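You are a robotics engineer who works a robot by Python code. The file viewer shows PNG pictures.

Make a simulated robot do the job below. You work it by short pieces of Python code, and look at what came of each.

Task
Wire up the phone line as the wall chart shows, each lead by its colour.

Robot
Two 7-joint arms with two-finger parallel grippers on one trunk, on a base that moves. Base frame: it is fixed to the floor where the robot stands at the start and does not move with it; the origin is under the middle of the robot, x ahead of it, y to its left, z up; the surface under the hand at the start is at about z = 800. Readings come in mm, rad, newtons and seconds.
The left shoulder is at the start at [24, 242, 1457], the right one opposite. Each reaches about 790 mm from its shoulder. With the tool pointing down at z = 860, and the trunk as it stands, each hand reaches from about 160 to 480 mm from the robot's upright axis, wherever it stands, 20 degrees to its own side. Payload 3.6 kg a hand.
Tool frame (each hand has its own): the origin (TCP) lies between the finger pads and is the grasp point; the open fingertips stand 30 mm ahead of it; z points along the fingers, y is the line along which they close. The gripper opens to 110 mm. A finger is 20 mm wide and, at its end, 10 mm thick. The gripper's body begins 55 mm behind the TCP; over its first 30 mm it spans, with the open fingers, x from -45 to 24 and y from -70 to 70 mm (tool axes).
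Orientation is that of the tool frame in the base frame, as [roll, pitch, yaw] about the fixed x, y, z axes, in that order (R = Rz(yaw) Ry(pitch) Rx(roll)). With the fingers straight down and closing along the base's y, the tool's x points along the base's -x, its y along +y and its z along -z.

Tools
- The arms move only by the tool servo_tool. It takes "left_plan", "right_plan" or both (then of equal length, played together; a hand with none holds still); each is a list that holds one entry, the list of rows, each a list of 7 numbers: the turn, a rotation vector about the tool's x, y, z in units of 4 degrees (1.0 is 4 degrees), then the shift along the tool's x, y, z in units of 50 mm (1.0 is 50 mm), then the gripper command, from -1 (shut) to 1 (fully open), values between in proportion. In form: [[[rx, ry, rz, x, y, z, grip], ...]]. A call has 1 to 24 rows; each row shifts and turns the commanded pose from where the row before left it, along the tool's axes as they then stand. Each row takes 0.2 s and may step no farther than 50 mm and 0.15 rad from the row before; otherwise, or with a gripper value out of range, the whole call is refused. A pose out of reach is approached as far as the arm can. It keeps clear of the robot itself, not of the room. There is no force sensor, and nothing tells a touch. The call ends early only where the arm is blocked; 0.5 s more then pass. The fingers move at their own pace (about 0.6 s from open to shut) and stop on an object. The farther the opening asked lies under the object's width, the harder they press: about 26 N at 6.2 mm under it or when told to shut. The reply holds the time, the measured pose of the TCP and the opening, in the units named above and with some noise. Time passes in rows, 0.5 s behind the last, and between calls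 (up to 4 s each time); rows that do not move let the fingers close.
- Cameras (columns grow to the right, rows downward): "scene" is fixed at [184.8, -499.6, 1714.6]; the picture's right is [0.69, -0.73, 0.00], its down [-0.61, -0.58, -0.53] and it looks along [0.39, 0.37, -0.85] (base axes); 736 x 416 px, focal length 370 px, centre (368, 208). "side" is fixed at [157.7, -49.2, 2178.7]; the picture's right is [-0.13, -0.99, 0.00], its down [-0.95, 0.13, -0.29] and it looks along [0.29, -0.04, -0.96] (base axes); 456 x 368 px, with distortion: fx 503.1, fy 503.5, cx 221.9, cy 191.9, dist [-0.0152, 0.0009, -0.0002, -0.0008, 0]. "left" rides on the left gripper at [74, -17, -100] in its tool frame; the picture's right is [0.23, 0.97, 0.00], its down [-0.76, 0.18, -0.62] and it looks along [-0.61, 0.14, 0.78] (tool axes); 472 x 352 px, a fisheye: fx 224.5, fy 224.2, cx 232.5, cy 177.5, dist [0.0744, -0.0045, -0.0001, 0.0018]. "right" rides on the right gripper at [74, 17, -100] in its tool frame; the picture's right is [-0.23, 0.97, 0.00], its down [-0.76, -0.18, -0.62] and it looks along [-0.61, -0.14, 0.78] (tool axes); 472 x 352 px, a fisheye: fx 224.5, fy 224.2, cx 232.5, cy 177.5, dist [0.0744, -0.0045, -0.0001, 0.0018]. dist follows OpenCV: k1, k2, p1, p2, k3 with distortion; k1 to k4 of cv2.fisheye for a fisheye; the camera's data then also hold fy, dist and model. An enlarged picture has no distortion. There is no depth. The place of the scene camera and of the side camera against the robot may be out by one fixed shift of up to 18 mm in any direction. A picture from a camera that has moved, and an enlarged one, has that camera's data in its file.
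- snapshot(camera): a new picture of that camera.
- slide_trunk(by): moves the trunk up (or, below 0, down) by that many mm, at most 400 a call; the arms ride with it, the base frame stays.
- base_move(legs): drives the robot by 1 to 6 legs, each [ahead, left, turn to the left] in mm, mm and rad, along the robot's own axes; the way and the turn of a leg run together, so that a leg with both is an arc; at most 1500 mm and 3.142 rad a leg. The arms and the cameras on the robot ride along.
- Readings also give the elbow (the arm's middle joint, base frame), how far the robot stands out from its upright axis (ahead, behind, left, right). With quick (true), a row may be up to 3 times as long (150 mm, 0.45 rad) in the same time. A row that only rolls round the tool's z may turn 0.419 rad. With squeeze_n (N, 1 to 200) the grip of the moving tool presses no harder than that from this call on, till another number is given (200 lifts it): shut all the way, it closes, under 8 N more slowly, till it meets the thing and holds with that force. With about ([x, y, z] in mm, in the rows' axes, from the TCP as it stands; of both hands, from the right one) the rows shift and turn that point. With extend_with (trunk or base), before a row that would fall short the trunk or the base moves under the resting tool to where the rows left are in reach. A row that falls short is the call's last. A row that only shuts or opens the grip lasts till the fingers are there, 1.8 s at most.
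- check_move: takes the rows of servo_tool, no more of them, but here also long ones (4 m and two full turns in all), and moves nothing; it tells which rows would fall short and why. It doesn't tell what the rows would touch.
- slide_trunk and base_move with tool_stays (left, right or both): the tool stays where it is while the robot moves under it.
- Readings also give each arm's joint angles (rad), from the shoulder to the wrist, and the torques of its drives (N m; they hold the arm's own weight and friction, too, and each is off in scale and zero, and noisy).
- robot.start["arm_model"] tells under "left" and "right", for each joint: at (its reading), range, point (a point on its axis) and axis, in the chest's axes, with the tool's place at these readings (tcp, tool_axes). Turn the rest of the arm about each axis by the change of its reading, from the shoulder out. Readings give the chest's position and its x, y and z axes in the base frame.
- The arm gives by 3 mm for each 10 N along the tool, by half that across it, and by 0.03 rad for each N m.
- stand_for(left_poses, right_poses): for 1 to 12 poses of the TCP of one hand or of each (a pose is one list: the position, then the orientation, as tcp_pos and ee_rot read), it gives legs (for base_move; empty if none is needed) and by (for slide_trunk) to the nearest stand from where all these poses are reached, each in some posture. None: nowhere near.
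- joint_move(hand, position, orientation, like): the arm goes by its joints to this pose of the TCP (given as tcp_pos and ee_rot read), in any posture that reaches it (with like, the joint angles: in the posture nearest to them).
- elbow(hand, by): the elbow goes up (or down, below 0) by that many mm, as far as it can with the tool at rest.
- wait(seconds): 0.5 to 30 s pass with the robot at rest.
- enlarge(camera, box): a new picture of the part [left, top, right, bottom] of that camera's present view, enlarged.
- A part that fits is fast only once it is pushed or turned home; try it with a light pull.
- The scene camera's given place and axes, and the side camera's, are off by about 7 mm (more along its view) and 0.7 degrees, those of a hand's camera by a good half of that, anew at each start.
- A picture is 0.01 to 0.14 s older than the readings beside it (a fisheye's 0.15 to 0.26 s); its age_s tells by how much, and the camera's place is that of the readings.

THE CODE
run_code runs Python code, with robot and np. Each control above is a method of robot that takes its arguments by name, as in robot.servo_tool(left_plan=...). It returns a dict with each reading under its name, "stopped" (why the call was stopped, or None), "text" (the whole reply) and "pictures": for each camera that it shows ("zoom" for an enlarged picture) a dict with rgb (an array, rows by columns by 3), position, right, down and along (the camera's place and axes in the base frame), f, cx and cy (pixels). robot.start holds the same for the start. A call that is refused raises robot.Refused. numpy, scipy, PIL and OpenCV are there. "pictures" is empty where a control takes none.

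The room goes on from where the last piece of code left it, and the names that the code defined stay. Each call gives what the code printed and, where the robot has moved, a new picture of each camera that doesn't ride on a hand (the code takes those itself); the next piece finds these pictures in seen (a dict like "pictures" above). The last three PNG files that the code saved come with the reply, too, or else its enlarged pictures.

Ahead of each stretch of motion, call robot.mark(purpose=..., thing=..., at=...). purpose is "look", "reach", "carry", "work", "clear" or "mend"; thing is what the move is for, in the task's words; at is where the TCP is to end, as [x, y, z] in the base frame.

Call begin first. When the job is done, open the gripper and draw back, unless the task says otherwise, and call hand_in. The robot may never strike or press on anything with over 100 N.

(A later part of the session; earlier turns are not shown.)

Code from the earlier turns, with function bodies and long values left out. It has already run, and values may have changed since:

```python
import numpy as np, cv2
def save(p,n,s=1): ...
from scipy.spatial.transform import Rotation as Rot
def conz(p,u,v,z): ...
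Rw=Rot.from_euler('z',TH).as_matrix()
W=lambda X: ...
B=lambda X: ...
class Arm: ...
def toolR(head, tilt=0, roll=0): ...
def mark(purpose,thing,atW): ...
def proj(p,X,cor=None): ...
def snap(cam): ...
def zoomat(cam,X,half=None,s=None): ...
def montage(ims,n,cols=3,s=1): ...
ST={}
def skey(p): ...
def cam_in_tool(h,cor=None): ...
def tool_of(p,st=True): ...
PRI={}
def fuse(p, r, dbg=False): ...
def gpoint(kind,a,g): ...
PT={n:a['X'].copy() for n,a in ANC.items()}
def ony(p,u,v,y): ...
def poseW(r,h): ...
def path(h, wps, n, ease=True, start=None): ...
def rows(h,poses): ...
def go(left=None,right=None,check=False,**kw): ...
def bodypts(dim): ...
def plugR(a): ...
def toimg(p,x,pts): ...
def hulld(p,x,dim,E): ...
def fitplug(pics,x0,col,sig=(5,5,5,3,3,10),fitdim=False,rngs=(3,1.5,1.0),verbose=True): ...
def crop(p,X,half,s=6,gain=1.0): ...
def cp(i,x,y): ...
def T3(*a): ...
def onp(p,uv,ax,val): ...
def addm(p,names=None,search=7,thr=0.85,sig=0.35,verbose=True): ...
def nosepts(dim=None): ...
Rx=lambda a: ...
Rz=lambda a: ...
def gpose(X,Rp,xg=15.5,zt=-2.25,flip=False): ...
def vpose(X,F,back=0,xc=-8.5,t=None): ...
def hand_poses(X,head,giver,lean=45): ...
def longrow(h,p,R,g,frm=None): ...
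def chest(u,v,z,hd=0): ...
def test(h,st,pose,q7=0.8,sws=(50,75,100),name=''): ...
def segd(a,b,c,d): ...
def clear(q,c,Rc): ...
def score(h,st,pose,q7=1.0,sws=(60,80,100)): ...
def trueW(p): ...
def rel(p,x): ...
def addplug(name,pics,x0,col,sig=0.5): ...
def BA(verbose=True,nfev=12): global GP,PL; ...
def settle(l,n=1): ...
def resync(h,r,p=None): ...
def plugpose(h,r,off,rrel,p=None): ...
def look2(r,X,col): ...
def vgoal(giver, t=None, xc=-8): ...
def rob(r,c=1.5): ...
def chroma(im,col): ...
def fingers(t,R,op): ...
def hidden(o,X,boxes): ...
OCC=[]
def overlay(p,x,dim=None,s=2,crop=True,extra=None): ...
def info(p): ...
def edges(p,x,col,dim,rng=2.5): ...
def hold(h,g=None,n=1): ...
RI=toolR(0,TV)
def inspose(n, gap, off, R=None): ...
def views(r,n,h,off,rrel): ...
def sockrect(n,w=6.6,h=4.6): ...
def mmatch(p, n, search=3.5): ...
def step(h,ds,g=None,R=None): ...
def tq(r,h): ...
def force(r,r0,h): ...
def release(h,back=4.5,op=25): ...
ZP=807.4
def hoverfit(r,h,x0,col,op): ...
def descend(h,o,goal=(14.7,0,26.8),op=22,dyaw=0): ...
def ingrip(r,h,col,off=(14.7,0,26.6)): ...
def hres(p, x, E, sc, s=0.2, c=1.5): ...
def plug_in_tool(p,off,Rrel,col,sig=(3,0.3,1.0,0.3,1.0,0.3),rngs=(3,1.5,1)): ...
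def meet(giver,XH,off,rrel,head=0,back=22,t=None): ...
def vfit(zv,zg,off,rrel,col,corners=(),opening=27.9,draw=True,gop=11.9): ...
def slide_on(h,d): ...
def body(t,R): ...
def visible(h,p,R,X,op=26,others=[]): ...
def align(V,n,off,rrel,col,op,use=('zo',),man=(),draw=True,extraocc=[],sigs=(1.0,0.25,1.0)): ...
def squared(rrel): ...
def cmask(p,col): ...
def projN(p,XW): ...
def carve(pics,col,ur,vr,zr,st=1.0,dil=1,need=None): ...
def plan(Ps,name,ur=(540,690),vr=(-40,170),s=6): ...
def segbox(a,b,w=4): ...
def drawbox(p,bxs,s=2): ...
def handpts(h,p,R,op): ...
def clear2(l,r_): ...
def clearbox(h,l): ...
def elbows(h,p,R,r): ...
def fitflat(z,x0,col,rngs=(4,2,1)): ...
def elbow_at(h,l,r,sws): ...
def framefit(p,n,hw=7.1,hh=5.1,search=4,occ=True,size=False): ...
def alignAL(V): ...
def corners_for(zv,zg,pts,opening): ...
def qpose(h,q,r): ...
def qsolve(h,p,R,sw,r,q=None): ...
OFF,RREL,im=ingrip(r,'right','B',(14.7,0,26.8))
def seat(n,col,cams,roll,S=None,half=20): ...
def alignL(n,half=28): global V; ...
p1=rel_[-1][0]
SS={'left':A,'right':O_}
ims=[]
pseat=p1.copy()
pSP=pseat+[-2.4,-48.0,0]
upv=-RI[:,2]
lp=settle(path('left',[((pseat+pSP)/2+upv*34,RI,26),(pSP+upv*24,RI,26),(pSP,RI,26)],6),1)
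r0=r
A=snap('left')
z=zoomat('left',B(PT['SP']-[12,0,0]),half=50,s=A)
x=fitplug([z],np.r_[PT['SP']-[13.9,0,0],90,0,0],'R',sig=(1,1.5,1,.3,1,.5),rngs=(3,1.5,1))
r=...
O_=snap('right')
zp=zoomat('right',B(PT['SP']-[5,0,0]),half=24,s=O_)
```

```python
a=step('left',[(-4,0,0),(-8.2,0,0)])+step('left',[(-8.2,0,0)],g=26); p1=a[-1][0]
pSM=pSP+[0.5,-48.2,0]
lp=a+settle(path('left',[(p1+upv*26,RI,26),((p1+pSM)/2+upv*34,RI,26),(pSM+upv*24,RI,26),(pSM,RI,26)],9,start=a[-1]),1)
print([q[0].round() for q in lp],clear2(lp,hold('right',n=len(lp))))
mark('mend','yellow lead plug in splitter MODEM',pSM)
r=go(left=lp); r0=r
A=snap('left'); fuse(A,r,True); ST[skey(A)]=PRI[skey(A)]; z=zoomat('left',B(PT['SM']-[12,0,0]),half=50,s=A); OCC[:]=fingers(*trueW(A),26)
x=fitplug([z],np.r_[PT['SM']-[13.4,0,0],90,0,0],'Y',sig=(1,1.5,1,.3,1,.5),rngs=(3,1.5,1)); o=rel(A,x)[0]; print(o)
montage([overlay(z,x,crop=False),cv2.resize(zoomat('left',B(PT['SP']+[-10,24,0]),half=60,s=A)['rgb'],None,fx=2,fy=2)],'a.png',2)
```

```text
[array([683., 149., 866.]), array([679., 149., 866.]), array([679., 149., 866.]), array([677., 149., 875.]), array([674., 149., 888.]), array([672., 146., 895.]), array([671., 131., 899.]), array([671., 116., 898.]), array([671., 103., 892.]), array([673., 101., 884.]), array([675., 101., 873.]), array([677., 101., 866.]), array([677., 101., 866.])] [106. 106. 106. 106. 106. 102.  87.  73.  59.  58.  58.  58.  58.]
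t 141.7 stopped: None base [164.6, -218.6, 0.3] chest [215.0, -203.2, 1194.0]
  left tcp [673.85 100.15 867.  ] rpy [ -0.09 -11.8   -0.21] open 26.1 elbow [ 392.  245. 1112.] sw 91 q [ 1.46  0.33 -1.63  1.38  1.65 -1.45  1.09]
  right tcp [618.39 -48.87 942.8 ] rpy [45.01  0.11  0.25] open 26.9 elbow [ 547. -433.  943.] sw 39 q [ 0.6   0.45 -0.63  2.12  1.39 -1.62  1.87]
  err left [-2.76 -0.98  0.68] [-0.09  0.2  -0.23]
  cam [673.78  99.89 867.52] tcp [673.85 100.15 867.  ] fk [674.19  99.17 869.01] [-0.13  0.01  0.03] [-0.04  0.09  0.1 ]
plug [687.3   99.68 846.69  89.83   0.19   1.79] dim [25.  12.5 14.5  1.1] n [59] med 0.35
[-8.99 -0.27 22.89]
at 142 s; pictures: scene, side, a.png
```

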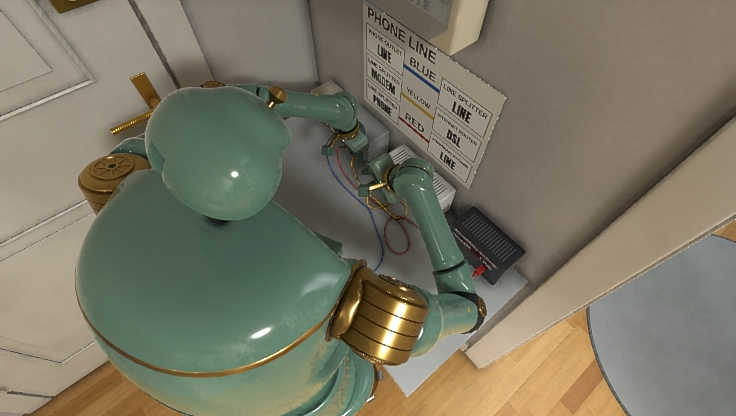

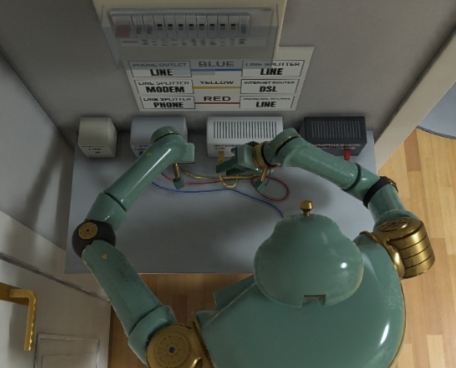

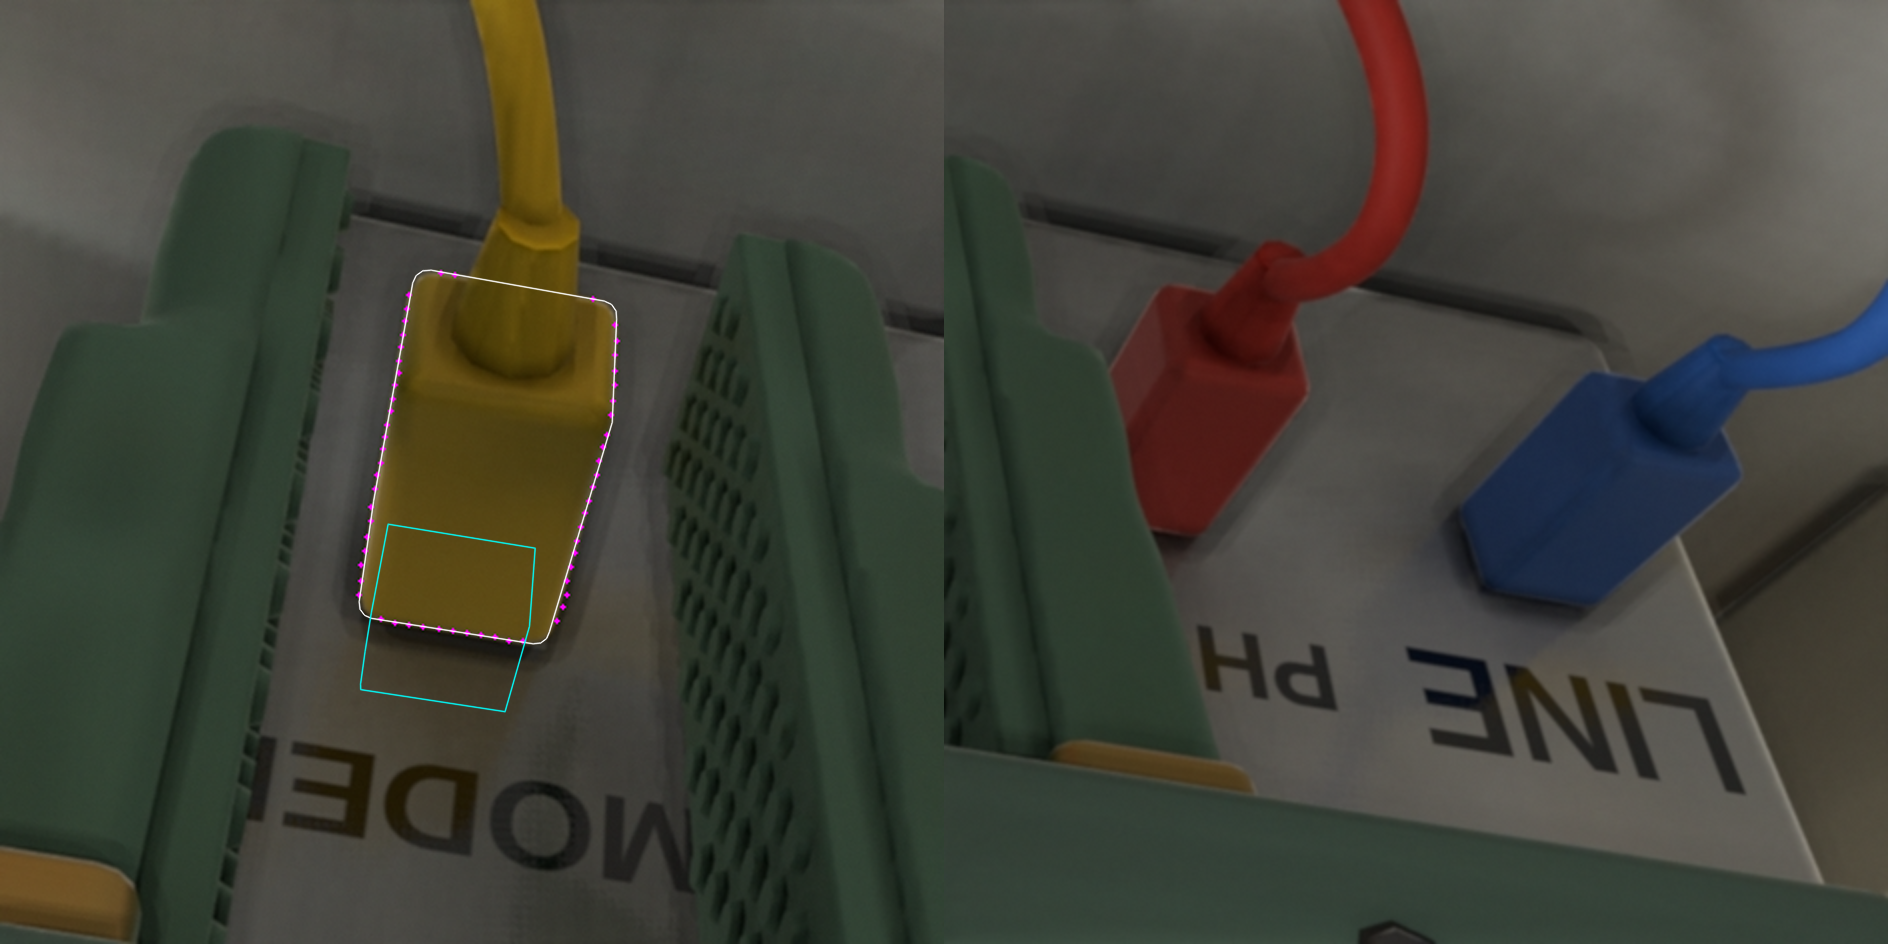

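```python
mark('work','yellow lead plug in splitter MODEM',pSM+[1,0,0])
r=go(left=step('left',[(0,0,0)],g=0)+step('left',[(4,0,0),(8,0,0),(10.5,0,0),(10.5,0,0),(10.5,0,0)],g=0)); print(force(r,r0,'left'))
O_=snap('right'); fuse(O_,r,True); zp=zoomat('right',B(PT['SM']-[5,0,0]),half=24,s=O_)
A=snap('left'); fuse(A,r,True)
montage([zp,zoomat('left',B(PT['SP']+[-10,0,0]),half=80,s=A)],'a.png',2,2)
zb=zoomat('side',B([500,-150,807]),half=70); zc=zoomat('scene',B([500,-150,807]),half=90); montage([zb,zc],'b.png',2,1.3)
```

```text
t 143.2 stopped: None base [164.3, -218.5, 0.3] chest [211.6, -204.0, 1193.6]
  left tcp [675.6   99.88 867.7 ] rpy [  0.09 -10.94   0.08] open 13.9 elbow [ 395.  242. 1110.] sw 91 q [ 1.46  0.31 -1.63  1.34  1.67 -1.47  1.08]
  right tcp [614.04 -48.75 943.8 ] rpy [45.01 -0.06  0.25] open 26.9 elbow [ 543. -428.  943.] sw 39 q [ 0.6   0.45 -0.63  2.12  1.39 -1.62  1.87]
  err left [-11.5   -1.25   1.38] [0.09 1.06 0.09]
[23.71 -1.1   0.53]
  cam [614.62 -49.16 943.27] tcp [614.04 -48.75 943.8 ] fk [614.57 -51.36 944.66] [0.04 0.09 0.03] [0.02 0.   0.01]
  cam [676.34 100.31 867.67] tcp [675.6   99.88 867.7 ] fk [675.06  98.72 868.67] [-0.   -0.11  0.09] [-0.01 -0.1   0.06]
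at 143 s; pictures: scene, side, a.png, b.png
```

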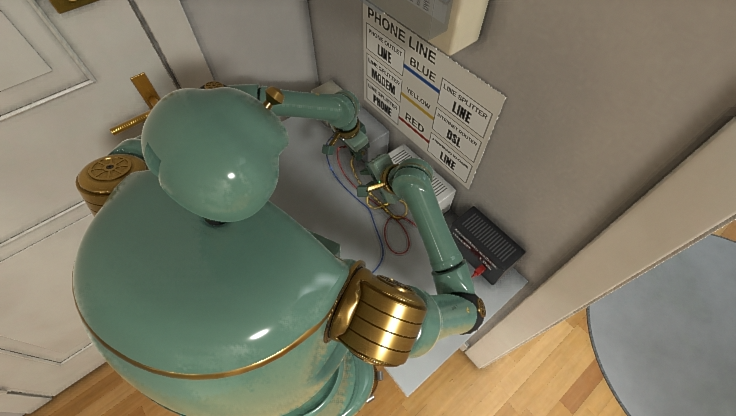

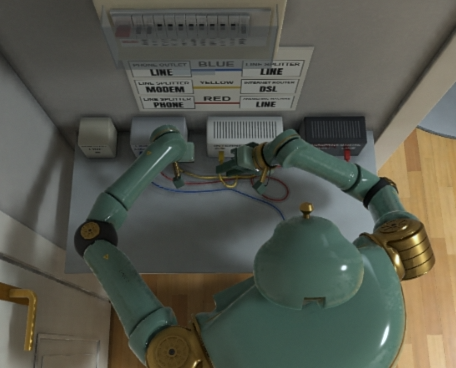

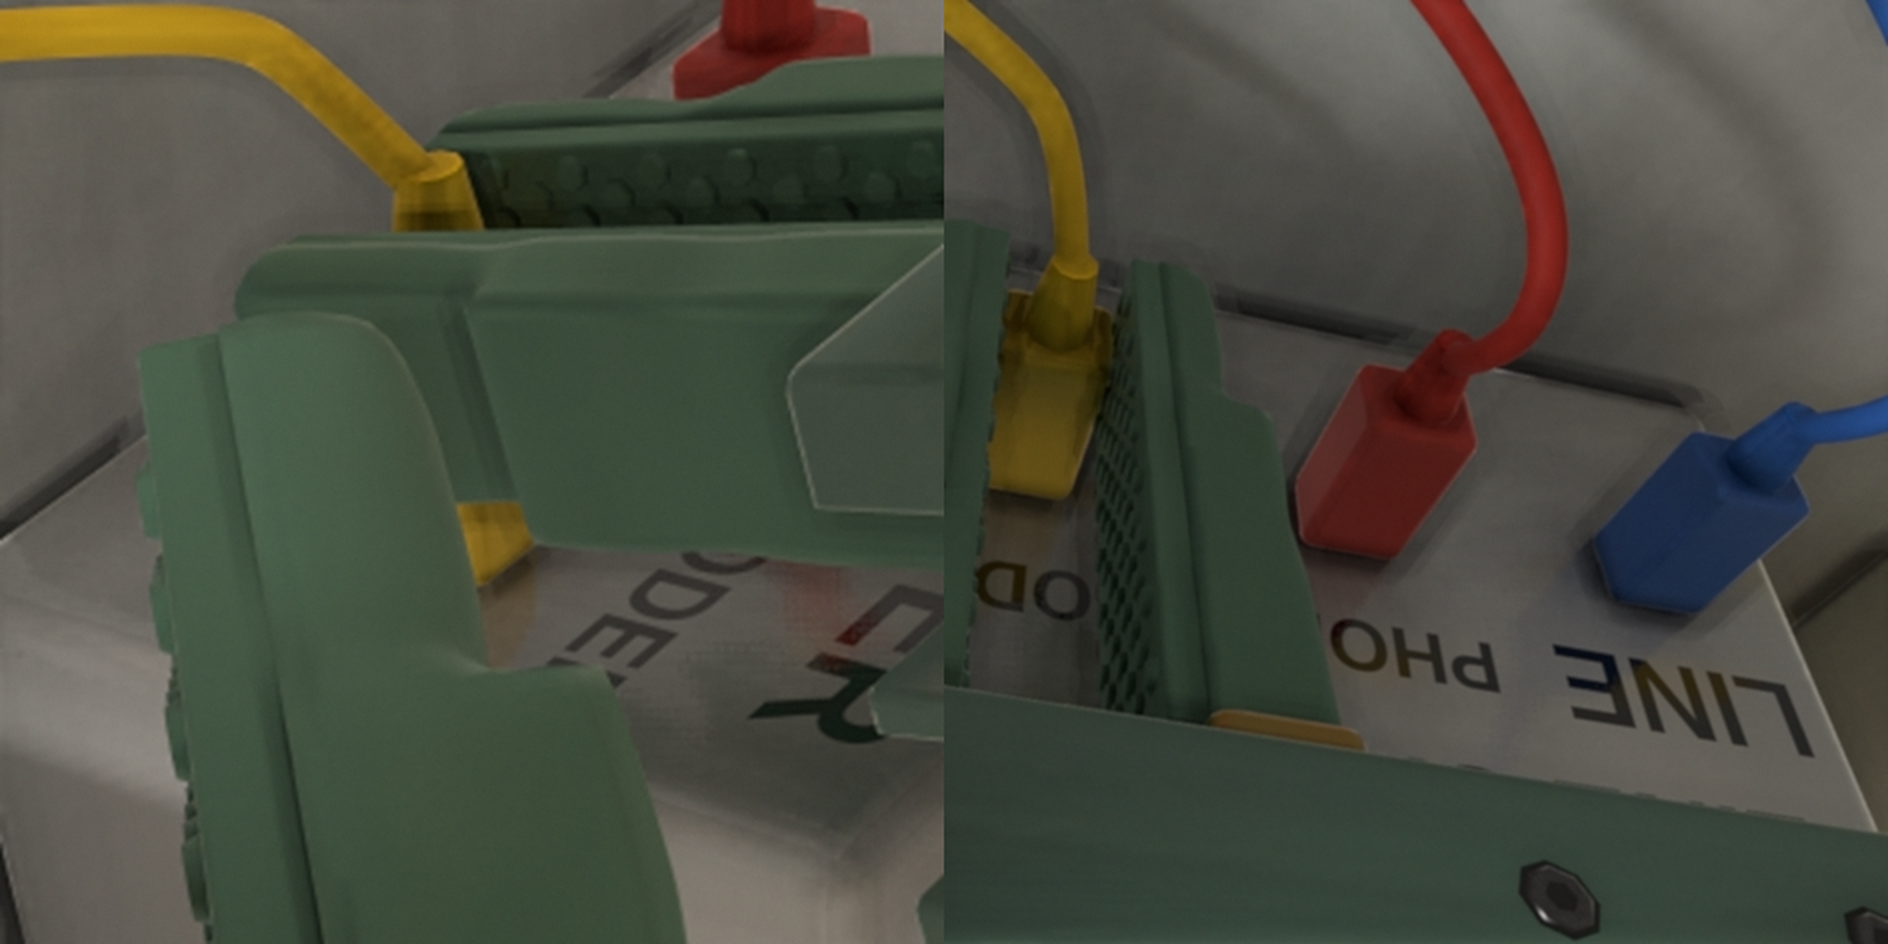

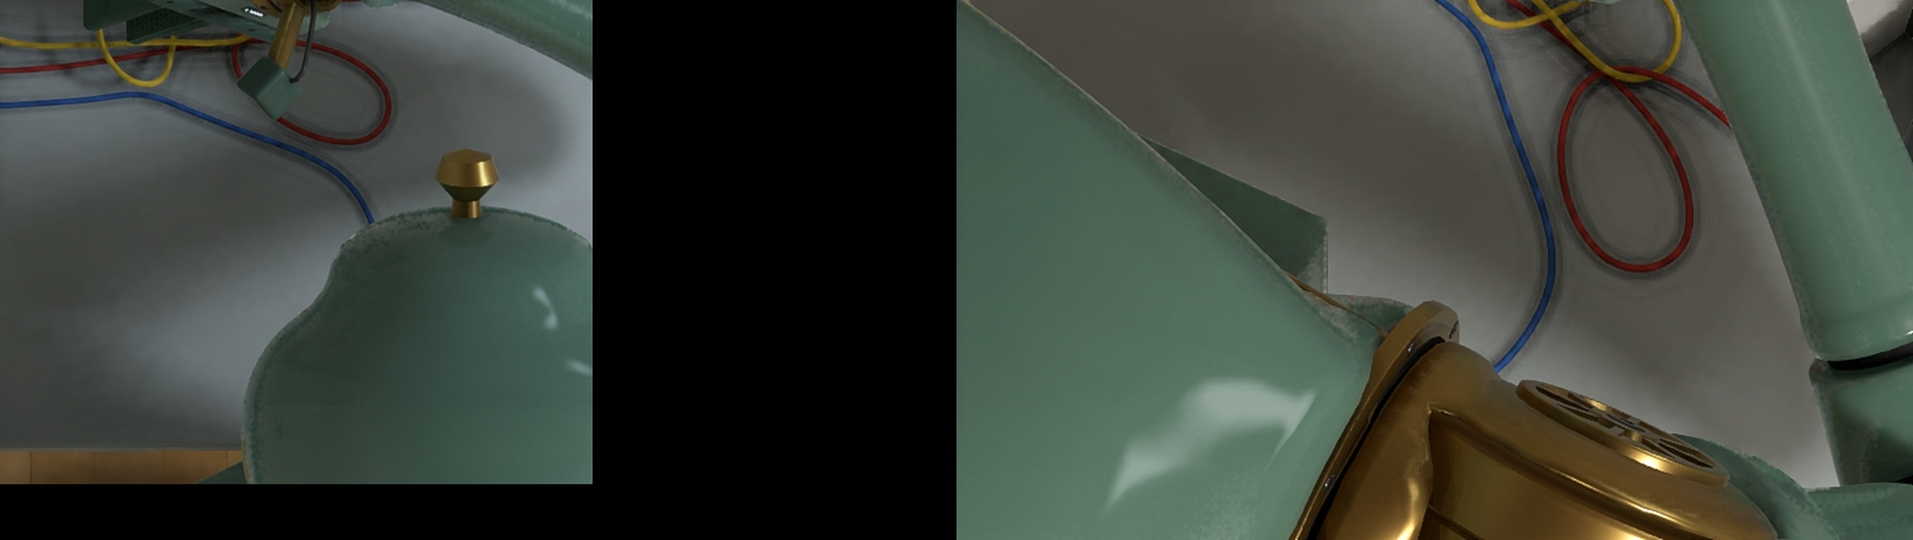

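```python
a=step('left',[(-4,0,0),(-8.0,0,0)])+step('left',[(-8.0,0,0)],g=26); p1=a[-1][0]
mark('clear','yellow lead plug in splitter MODEM',p1+upv*34)
r=go(left=a+[(p1+upv*15,RI,26),(p1+upv*34,RI,26)])
XH=np.array([618,0,900.]); Rp_,F_=hand_poses(XH,0,'right'); pw,Rwait=vpose(XH,F_,90,xc=-9,t=12); print(pw)
g=gpose(np.r_[PT['Bn'][:2],ZP],Rz(90),xg=14.7,zt=-3.5); hov=g[0]+[0,0,34]
midR=(np.array([520,-112,925.]),Rz(58)@Rx(18)@toolR(0),26)
rp=path('right',[midR],10); rp2=path('right',[(hov,g[1],24)],7,start=midR)
lp=hold('left',n=2)+path('left',[(pw,Rwait,27.5)],8)
print(clear2(lp,rp),clearbox('left',lp)); elbow_at('left',lp[1::2],r,(78,91))
go(left=settle(lp,7),right=rp+rp2,check=True);
```

```text
t 144.8 stopped: None base [164.6, -218.6, 0.3] chest [214.9, -203.2, 1193.5]
  left tcp [669.05 101.31 901.6 ] rpy [  0.21 -11.97  -0.04] open 25.9 elbow [ 390.  256. 1130.] sw 91 q [ 1.52  0.37 -1.62  1.46  1.71 -1.52  1.15]
  right tcp [616.64 -50.11 942.5 ] rpy [45.01  0.11  0.25] open 26.9 elbow [ 543. -428.  944.] sw 39 q [ 0.6   0.45 -0.63  2.12  1.39 -1.62  1.87]
  err left [-2.99  0.18  2.03] [0.2  0.03 0.  ]
[585.3   78.85 978.85]
[ 64.  77.  92. 108. 118. 124. 135. 140. 137. 134.] [ 14.9  14.9  22.   34.9  47.7  60.6  74.7  89.8 102.4 108.8]
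78 ['383,247,1091', '361,273,1097', '331,300,1102', '300,319,1103', '281,328,1102']
91 ['390,254,1129', '368,280,1139', '337,307,1146', '306,327,1149', '288,336,1149']
every row is in reach
at 145 s; pictures: scene, side
```

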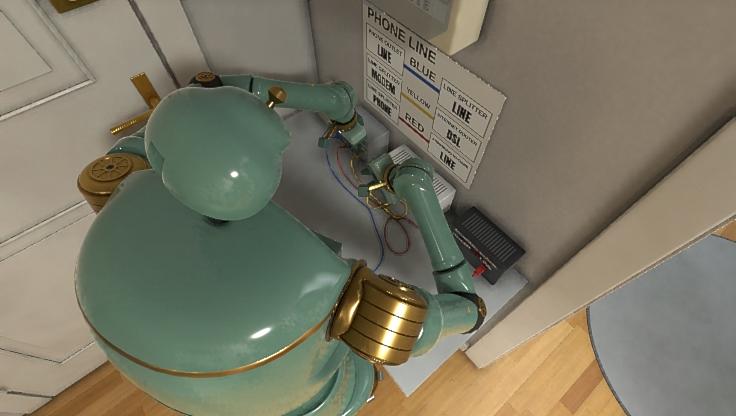

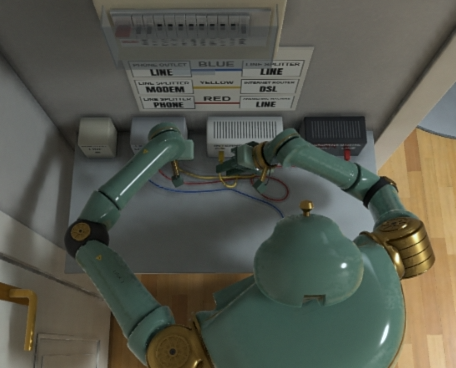

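```python
mark('reach','blue lead second plug',hov)
r=go(right=rp); print([l for l in r['text'].split('\n') if 'short' in l])
S=snap('right'); fuse(S,r,True); ST[skey(S)]=PRI[skey(S)]; save(S,'a.png',2)
z=zoomat('right',B([450,-175,807]),half=70,s=S); montage([z],'b.png',1,2)
```

```text
t 147.2 stopped: None base [164.6, -218.6, 0.3] chest [214.8, -201.4, 1194.9]
  left tcp [669.49 101.78 901.8 ] rpy [  0.21 -11.92   0.08] open 25.9 elbow [ 390.  258. 1131.] sw 91 q [ 1.52  0.36 -1.62  1.46  1.71 -1.52  1.15]
  right tcp [ 519.49 -112.04  924.2 ] rpy [18.2   0.06 57.78] open 26.9 elbow [ 610. -413. 1007.] sw 60 q [ 0.96  0.52 -1.07  2.18  2.02 -2.15  1.62]
  err right [-0.51 -0.04 -0.8 ] [ 0.06  0.2  -0.22]
[]
  cam [ 518.5  -111.82  924.43] tcp [ 519.49 -112.04  924.2 ] fk [ 518.8  -109.87  925.65] [0.09 0.15 0.04] [ 0.06 -0.   -0.02]
at 147 s; pictures: scene, side, a.png, b.png
```

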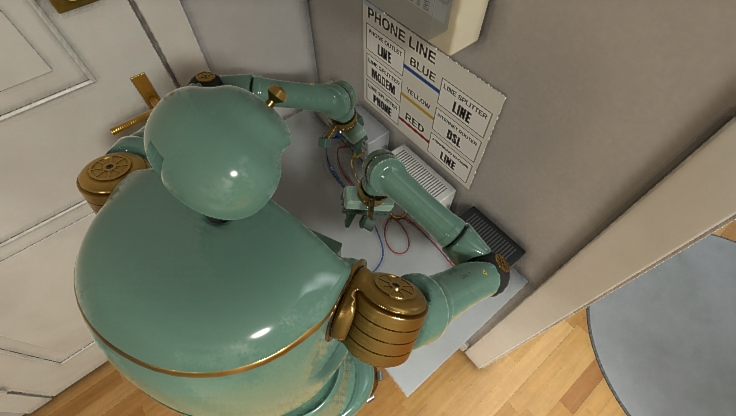

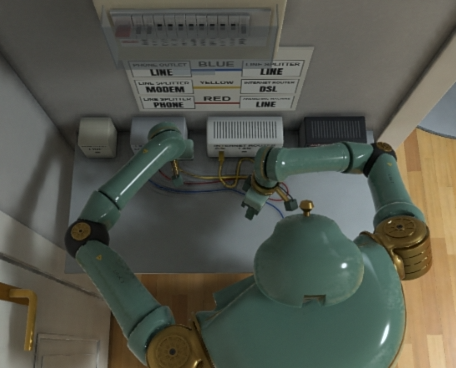

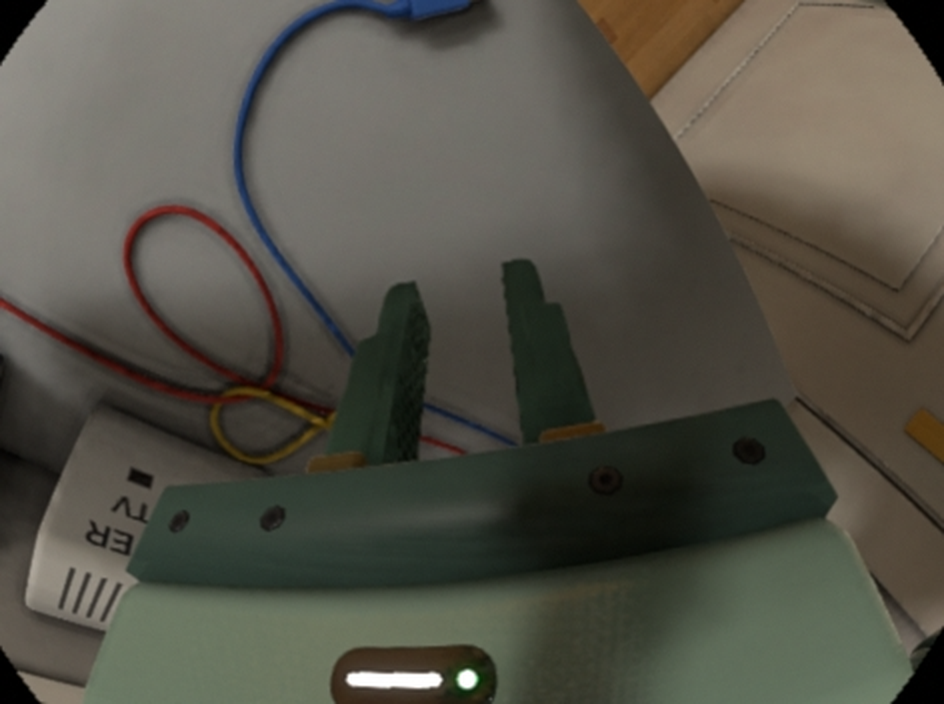

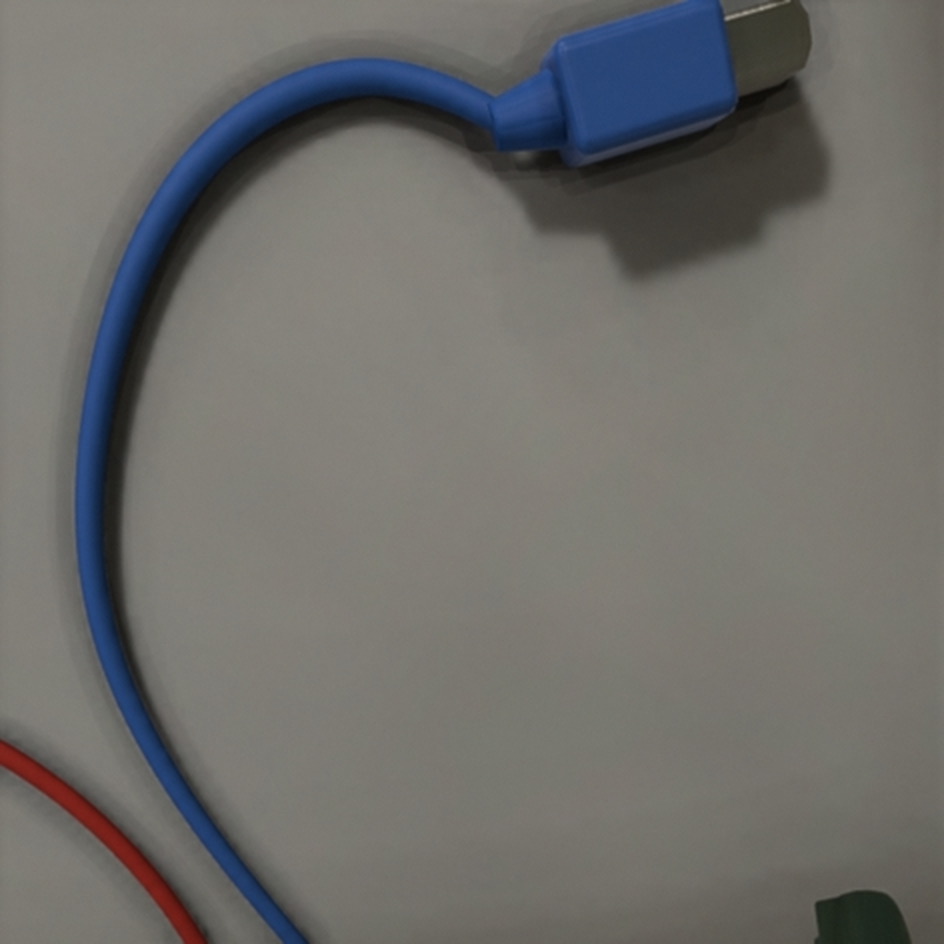

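```python
a_=W(conz(z,560/2,100/2,814.6)); b_=W(conz(z,725/2,50/2,814.6)); print(a_,b_); yaw=np.degrees(np.arctan2(*(b_-a_)[[1,0]])); OCC[:]=[]
x=fitflat(z,np.r_[(a_+b_)[:2]/2,ZP,0,0,yaw],'B'); x2=fitplug([z],x,'B',sig=(3,3,2,20,5,5),rngs=(2,1))
montage([overlay(z,x,crop=False)],'a.png')
xBn=x.copy()
for flip in(False,True):
    g=gpose(x[:3],Rz(x[5]),xg=14.7,zt=-3.5,flip=flip); print(flip,g[0]); elbows('right',g[0],g[1],r)
```

```text
[ 437.25 -176.92  814.6 ] [ 415.37 -163.68  814.6 ]
flat [ 425.56 -169.6   807.4     0.      0.    148.61] 58
plug [ 426.33 -169.76  809.83   -1.71    3.    148.87] dim [25.  12.5 14.5  1.1] n [56] med 0.24
False [ 413.01 -161.94  833.9 ]
(40, array([ 496., -416.,  913.]), array([ 0.49,  0.38, -1.27,  2.36,  1.77, -2.83,  0.61]))
(46, array([ 523., -412.,  927.]), array([ 0.6 ,  0.4 , -1.36,  2.36,  1.7 , -2.65,  0.56]))
(52, array([ 543., -407.,  941.]), array([ 0.69,  0.42, -1.44,  2.36,  1.66, -2.53,  0.54]))
(59, array([ 567., -398.,  959.]), array([ 0.8 ,  0.43, -1.54,  2.36,  1.62, -2.39,  0.52]))
(71, array([ 604., -378.,  998.]), array([ 1.01,  0.41, -1.72,  2.36,  1.56, -2.15,  0.52]))
(79, array([ 623., -362., 1025.]), array([ 1.15,  0.39, -1.84,  2.36,  1.53, -2.  ,  0.52]))
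(85, array([ 634., -348., 1047.]), array([ 1.24,  0.36, -1.92,  2.36,  1.5 , -1.89,  0.53]))
(99, array([ 649., -312., 1098.]), array([ 1.45,  0.27, -2.09,  2.36,  1.45, -1.64,  0.56]))
(114, array([ 649., -271., 1152.]), array([ 1.64,  0.14, -2.25,  2.36,  1.39, -1.38,  0.6 ]))
True [ 413.01 -161.94  833.9 ]
(-36, array([ 186., -320.,  938.]), array([-0.42, -0.37, -0.59,  2.36,  0.39, -2.55,  2.12]))
(-30, array([ 204., -335.,  924.]), array([-0.36, -0.3 , -0.62,  2.36,  0.57, -2.69,  2.32]))
(40, array([ 496., -416.,  913.]), array([ 0.49,  0.37, -1.27,  2.36,  1.77, -2.83, -2.53]))
(118, array([ 645., -259., 1167.]), array([ 1.69,  0.1 , -2.29,  2.36,  1.37, -1.3 , -2.53]))
at 147 s; pictures: a.png
```

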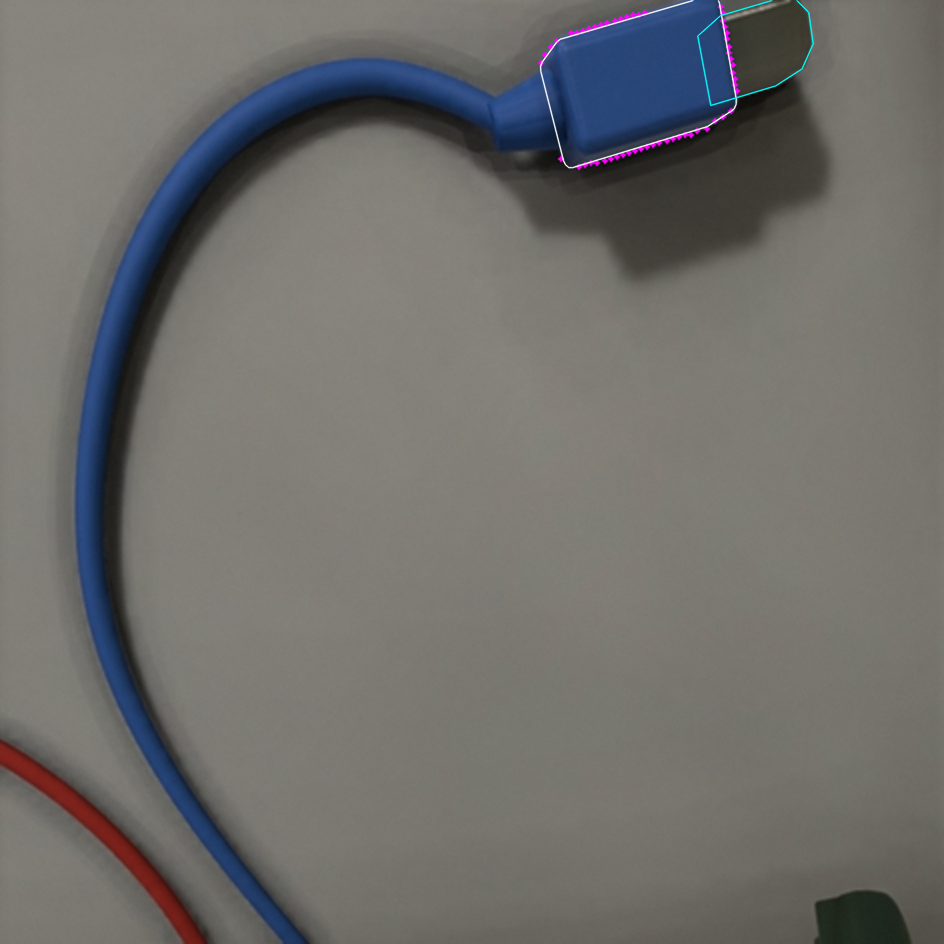

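```python
g=gpose(xBn[:3],Rz(xBn[5]),xg=14.7,zt=-3.5); hov=g[0]+[0,0,32]
rp=path('right',[(np.array([455,-145,895.]),Rz(112)@Rx(5)@toolR(0),25),(hov,g[1],24)],14)
go(right=rp+[(g[0]+[0,0,15],g[1],22),(g[0],g[1],22),(g[0]+[8,5,30],g[1],22)],check=True);
```

```text
right hand would fall short: row 12, 13, 14 (row 12: the arm would meet the robot's body; short by 11.0 mm and 0.122 rad; the last pose is in reach with the trunk moved by 100.0 mm; with extend_with the robot looks for a place from which the rows are in reach)
at 147 s; pictures: scene, side
```

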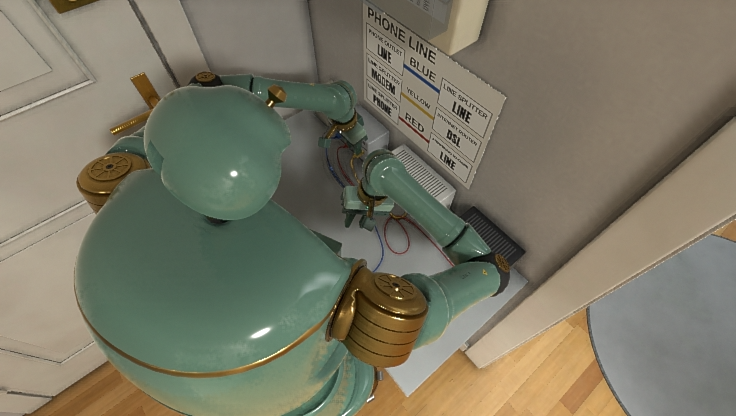

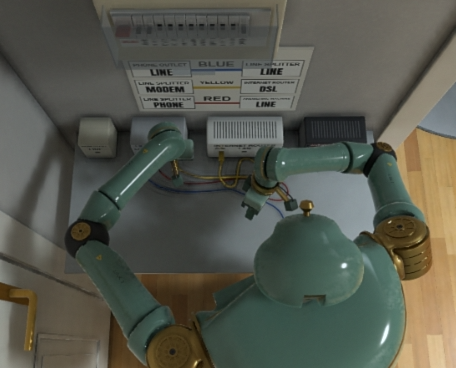

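```python
def chk(rp,h='right'):
    t=robot.check_move(**{h+'_plan':[rows(h,rp)]})['text']; return t[:230]
ax=Rz(xBn[5])@[1,0,0]
for hz,tl,back in((16,0,0),(20,4,0),(24,8,0),(28,8,0)):
    Rh=toolR(xBn[5],tl); hv=g[0]+[0,0,hz]-ax*(back+30*np.sin(np.radians(tl)))
    rp=path('right',[(np.array([458,-150,880.]),toolR(112,6),25),(hv,Rh,24)],14)
    print(hz,tl,hv.round(),chk(rp+[(g[0]+[0,0,8],toolR(xBn[5],tl/2),22),(g[0],g[1],22),(g[0],g[1],22),(g[0]+[8,-2,10],toolR(xBn[5]-3,2),22),(g[0]+[25,0,25],toolR(xBn[5]-10,4),22)]))
```

```text
16 0 [ 413. -162.  850.] right hand would fall short: row 12, 13, 14 (row 12: the arm would meet the robot's body; short by 10.0 mm and 0.122 rad; another posture of the arm reaches the last pose; with extend_with the robot looks for a place from which th
20 4 [ 415. -163.  854.] right hand would fall short: row 13, 14, 15, 16 (row 13: the arm would meet the robot's body; short by 8.0 mm and 0.105 rad; another posture of the arm reaches the last pose; with extend_with the robot looks for a place from which
24 8 [ 417. -164.  858.] right hand would fall short: row 15, 16 (row 15: the arm would meet the robot's body; short by 15.0 mm and 0.07 rad; another posture of the arm reaches the last pose; with extend_with the robot looks for a place from which the row
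28 8 [ 417. -164.  862.] right hand would fall short: row 15, 16 (row 15: the arm would meet the robot's body; short by 18.0 mm and 0.052 rad; another posture of the arm reaches the last pose; with extend_with the robot looks for a place from which the ro
at 147 s; pictures: scene, side
```

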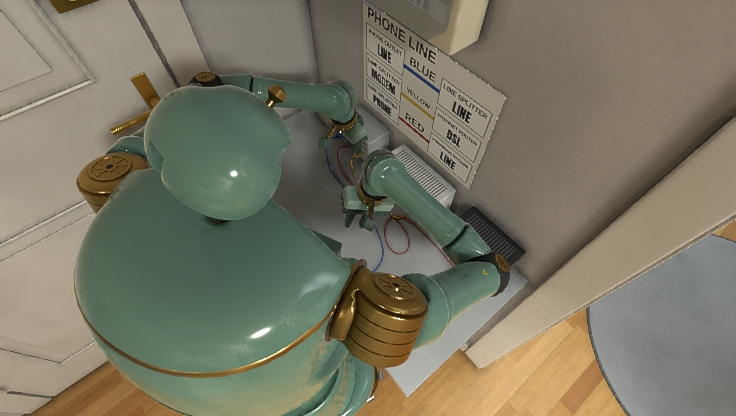

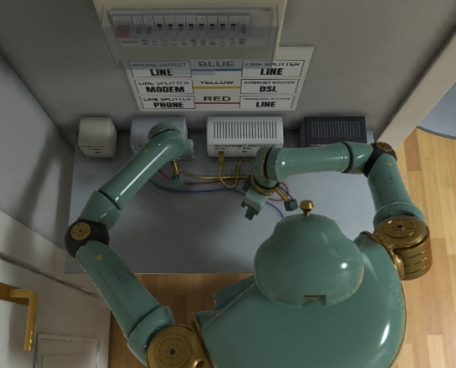

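```python
def chk(rp,h='right'): return robot.check_move(**{h+'_plan':[rows(h,rp)]})['text']
def PB(p,R): return [float(a) for a in B(p)]+[float(a) for a in Rot.from_matrix(Rw@R).as_euler('xyz')]
rp=path('right',[(np.array([458,-150,880.]),toolR(112,6),25),(g[0]+[0,0,20],g[1],24),(g[0],g[1],24)],16); print(chk(rp))
pO,_=inspose('O',-23,np.array([-8.5,0,25.4])); G,Vp,xc=meet('right',XH,np.array([14.5,0,26.6]),RREL,t=12)
for L_,R_ in(([],[PB(g[0],g[1]),PB(g[0]+[0,0,30],g[1])]),([PB(pO,RI),PB(*Vp)],[PB(g[0],g[1]),PB(g[0]+[0,0,30],g[1]),PB(*G)]),([PB(pO,RI)],[])):
    kw={}
    if L_: kw['left_poses']=L_
    if R_: kw['right_poses']=R_
    print(robot.stand_for(**kw)['text'])
elbows('left',pO,RI,r)
```

```text
right hand would fall short: row 13, 14, 15, 16 (row 13: the arm would meet the robot's body; short by 10.0 mm and 0.122 rad; the last pose is in reach with the trunk moved by 100.0 mm; with extend_with the robot looks for a place from which the rows are in reach)
legs: []
by: 100.0
legs: [[0.0, 75.0, 0.0], [0.0, 0.0, -0.524]]
by: 0.0
legs: []
by: -200.0
(28, array([ 375.,  225., 1044.]), array([ 1.12,  0.24, -0.44,  0.8 ,  1.12, -1.81,  0.27]))
(47, array([ 368.,  248., 1062.]), array([ 1.19,  0.34, -0.77,  0.8 ,  1.36, -1.69,  0.32]))
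(59, array([ 366.,  259., 1076.]), array([ 1.26,  0.39, -0.98,  0.8 ,  1.5 , -1.6 ,  0.33]))
(65, array([ 366.,  264., 1085.]), array([ 1.3 ,  0.41, -1.09,  0.8 ,  1.57, -1.55,  0.34]))
(71, array([ 366.,  268., 1093.]), array([ 1.33,  0.42, -1.2 ,  0.8 ,  1.64, -1.51,  0.33]))
(78, array([ 367.,  271., 1103.]), array([ 1.38,  0.44, -1.33,  0.8 ,  1.72, -1.45,  0.33]))
(85, array([ 368.,  274., 1113.]), array([ 1.43,  0.44, -1.46,  0.8 ,  1.81, -1.39,  0.32]))
(91, array([ 370.,  275., 1122.]), array([ 1.47,  0.45, -1.58,  0.8 ,  1.88, -1.34,  0.3 ]))
(97, array([ 373.,  276., 1132.]), array([ 1.52,  0.44, -1.71,  0.8 ,  1.97, -1.28,  0.28]))
(104, array([ 376.,  275., 1142.]), array([ 1.57,  0.44, -1.83,  0.8 ,  2.06, -1.22,  0.26]))
(110, array([ 379.,  273., 1151.]), array([ 1.61,  0.42, -1.95,  0.8 ,  2.14, -1.17,  0.23]))
(123, array([ 387.,  268., 1168.]), array([ 1.69,  0.38, -2.18,  0.8 ,  2.33, -1.07,  0.16]))
at 147 s; pictures: scene, side
```

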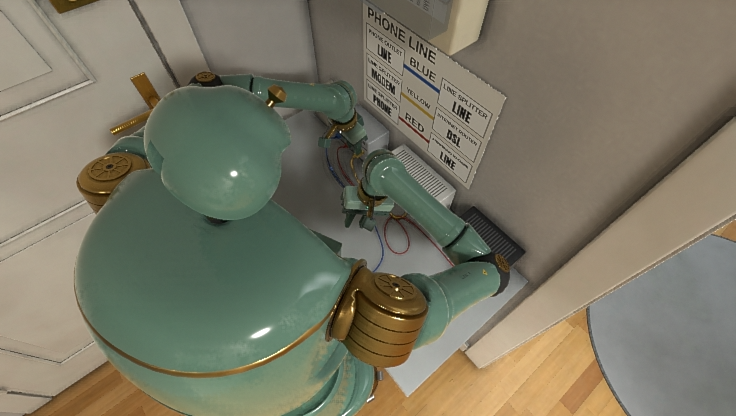

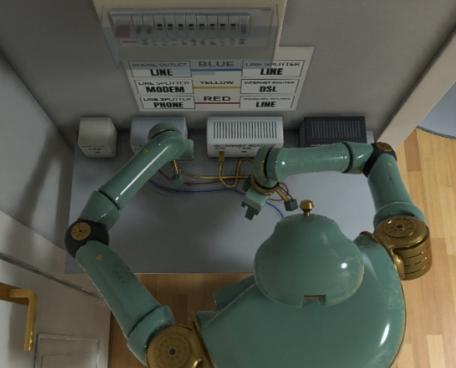

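```python
def gtilt(X,yaw,tl,xg=15.3,zt=-2.6):
    R=toolR(yaw,tl); tip=np.array(X)+Rz(yaw)@[xg-zt*np.tan(np.radians(tl)),0,zt]; return tip-R[:,2]*30,R
for tl in(6,8,10,12):
    gp,Rt=gtilt(xBn[:3],xBn[5],tl); hv=gp-Rt[:,2]*28
    rp=path('right',[(np.array([460,-150,885.]),toolR(112,tl),25),(hv,Rt,24)],14)
    print(tl,gp.round(1),chk(rp+[(gp-Rt[:,2]*14,Rt,22),(gp,Rt,22),(gp+Rz(xBn[5])@[3,0,0],Rt,22),(gp-Rt[:,2]*20,Rt,22)])[:140])
pO9,_=inspose('O',9,np.array([-10,0,25.4]))
print(chk(path('left',[(np.array([630,250,905.]),RI,25),(pO9,RI,25)],10)+[(pO9+[33,0,0],RI,25)],'left'))
```

```text
6 [ 414.9 -163.1  834.6] right hand would fall short: row 14, 16 (row 14: the arm would meet the robot's body; short by 4.0 mm and 0.052 rad; another posture of the 
8 [ 415.8 -163.6  834.5] every row is in reach
10 [ 416.6 -164.1  834.3] every row is in reach
12 [ 417.4 -164.6  834.1] every row is in reach
every row is in reach
at 147 s; pictures: scene, side
```

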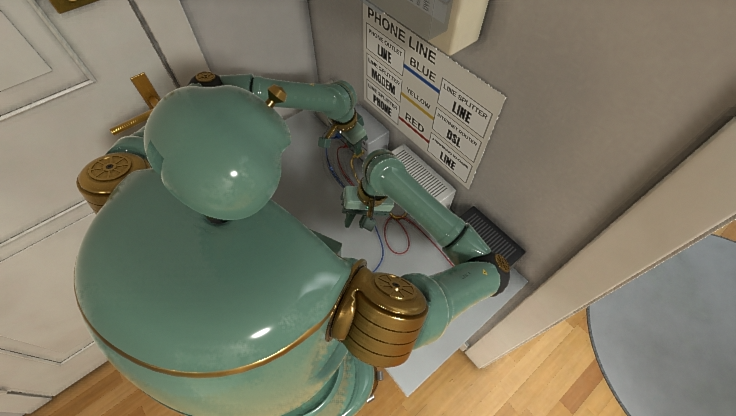

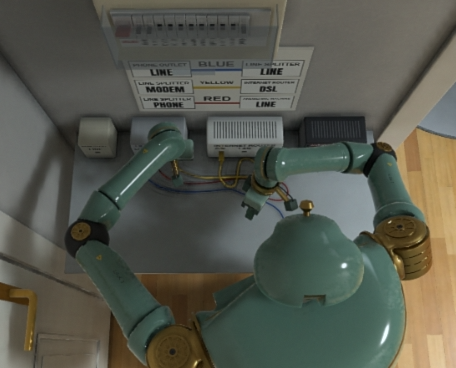

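```python
TL=8.5; gp,Rt=gtilt(xBn[:3],xBn[5],TL); hv=gp-Rt[:,2]*28
OFFB=Rt.T@(xBn[:3]-gp); RRELB=Rt.T@Rz(xBn[5]); print(OFFB)
rp=settle(path('right',[(np.array([460,-150,885.]),toolR(112,TL),25),(hv,Rt,24)],14),1)
mark('reach','blue lead second plug',gp)
r=go(right=rp); print([l for l in r['text'].split('\n') if 'short' in l])
S=snap('right'); fuse(S,r,True); ST[skey(S)]=PRI[skey(S)]; z=zoomat('right',B(xBn[:3]),half=45,s=S); OCC[:]=fingers(*trueW(S),24)
x=fitflat(z,xBn,'B'); o,Rr=rel(S,x); print(o,o-OFFB,Rot.from_matrix(Rr@RRELB.T).as_rotvec(degrees=True))
montage([overlay(z,x,crop=False),cv2.resize(S['rgb'],None,fx=2,fy=2)],'a.png',2)
```

```text
[15.13  0.   25.11]
t 150.5 stopped: None base [164.6, -218.6, 0.3] chest [215.0, -202.4, 1194.9]
  left tcp [669.38 101.86 901.8 ] rpy [  0.21 -11.92   0.08] open 25.9 elbow [ 390.  258. 1131.] sw 91 q [ 1.52  0.37 -1.62  1.46  1.71 -1.52  1.15]
  right tcp [ 419.58 -167.79  862.  ] rpy [ -0.03  -8.59 148.6 ] open 24.0 elbow [ 542. -430.  938.] sw 50 q [ 0.64  0.48 -1.25  2.45  1.74 -2.45  0.4 ]
  err right [ 0.1  -1.89 -0.16] [ 0.08  0.06 -0.02]
[]
  cam [ 418.6  -166.09  861.11] tcp [ 419.58 -167.79  862.  ] fk [ 418.9  -166.45  863.54] [-0.15  0.03 -0.02] [ 0.02 -0.13  0.04]
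flat [ 426.74 -166.52  807.4     0.      0.    148.27] 62
[14.37 -4.25 52.6 ] [-0.76 -4.25 27.49] [-0.05  0.13  0.34]
at 151 s; pictures: scene, side, a.png
```

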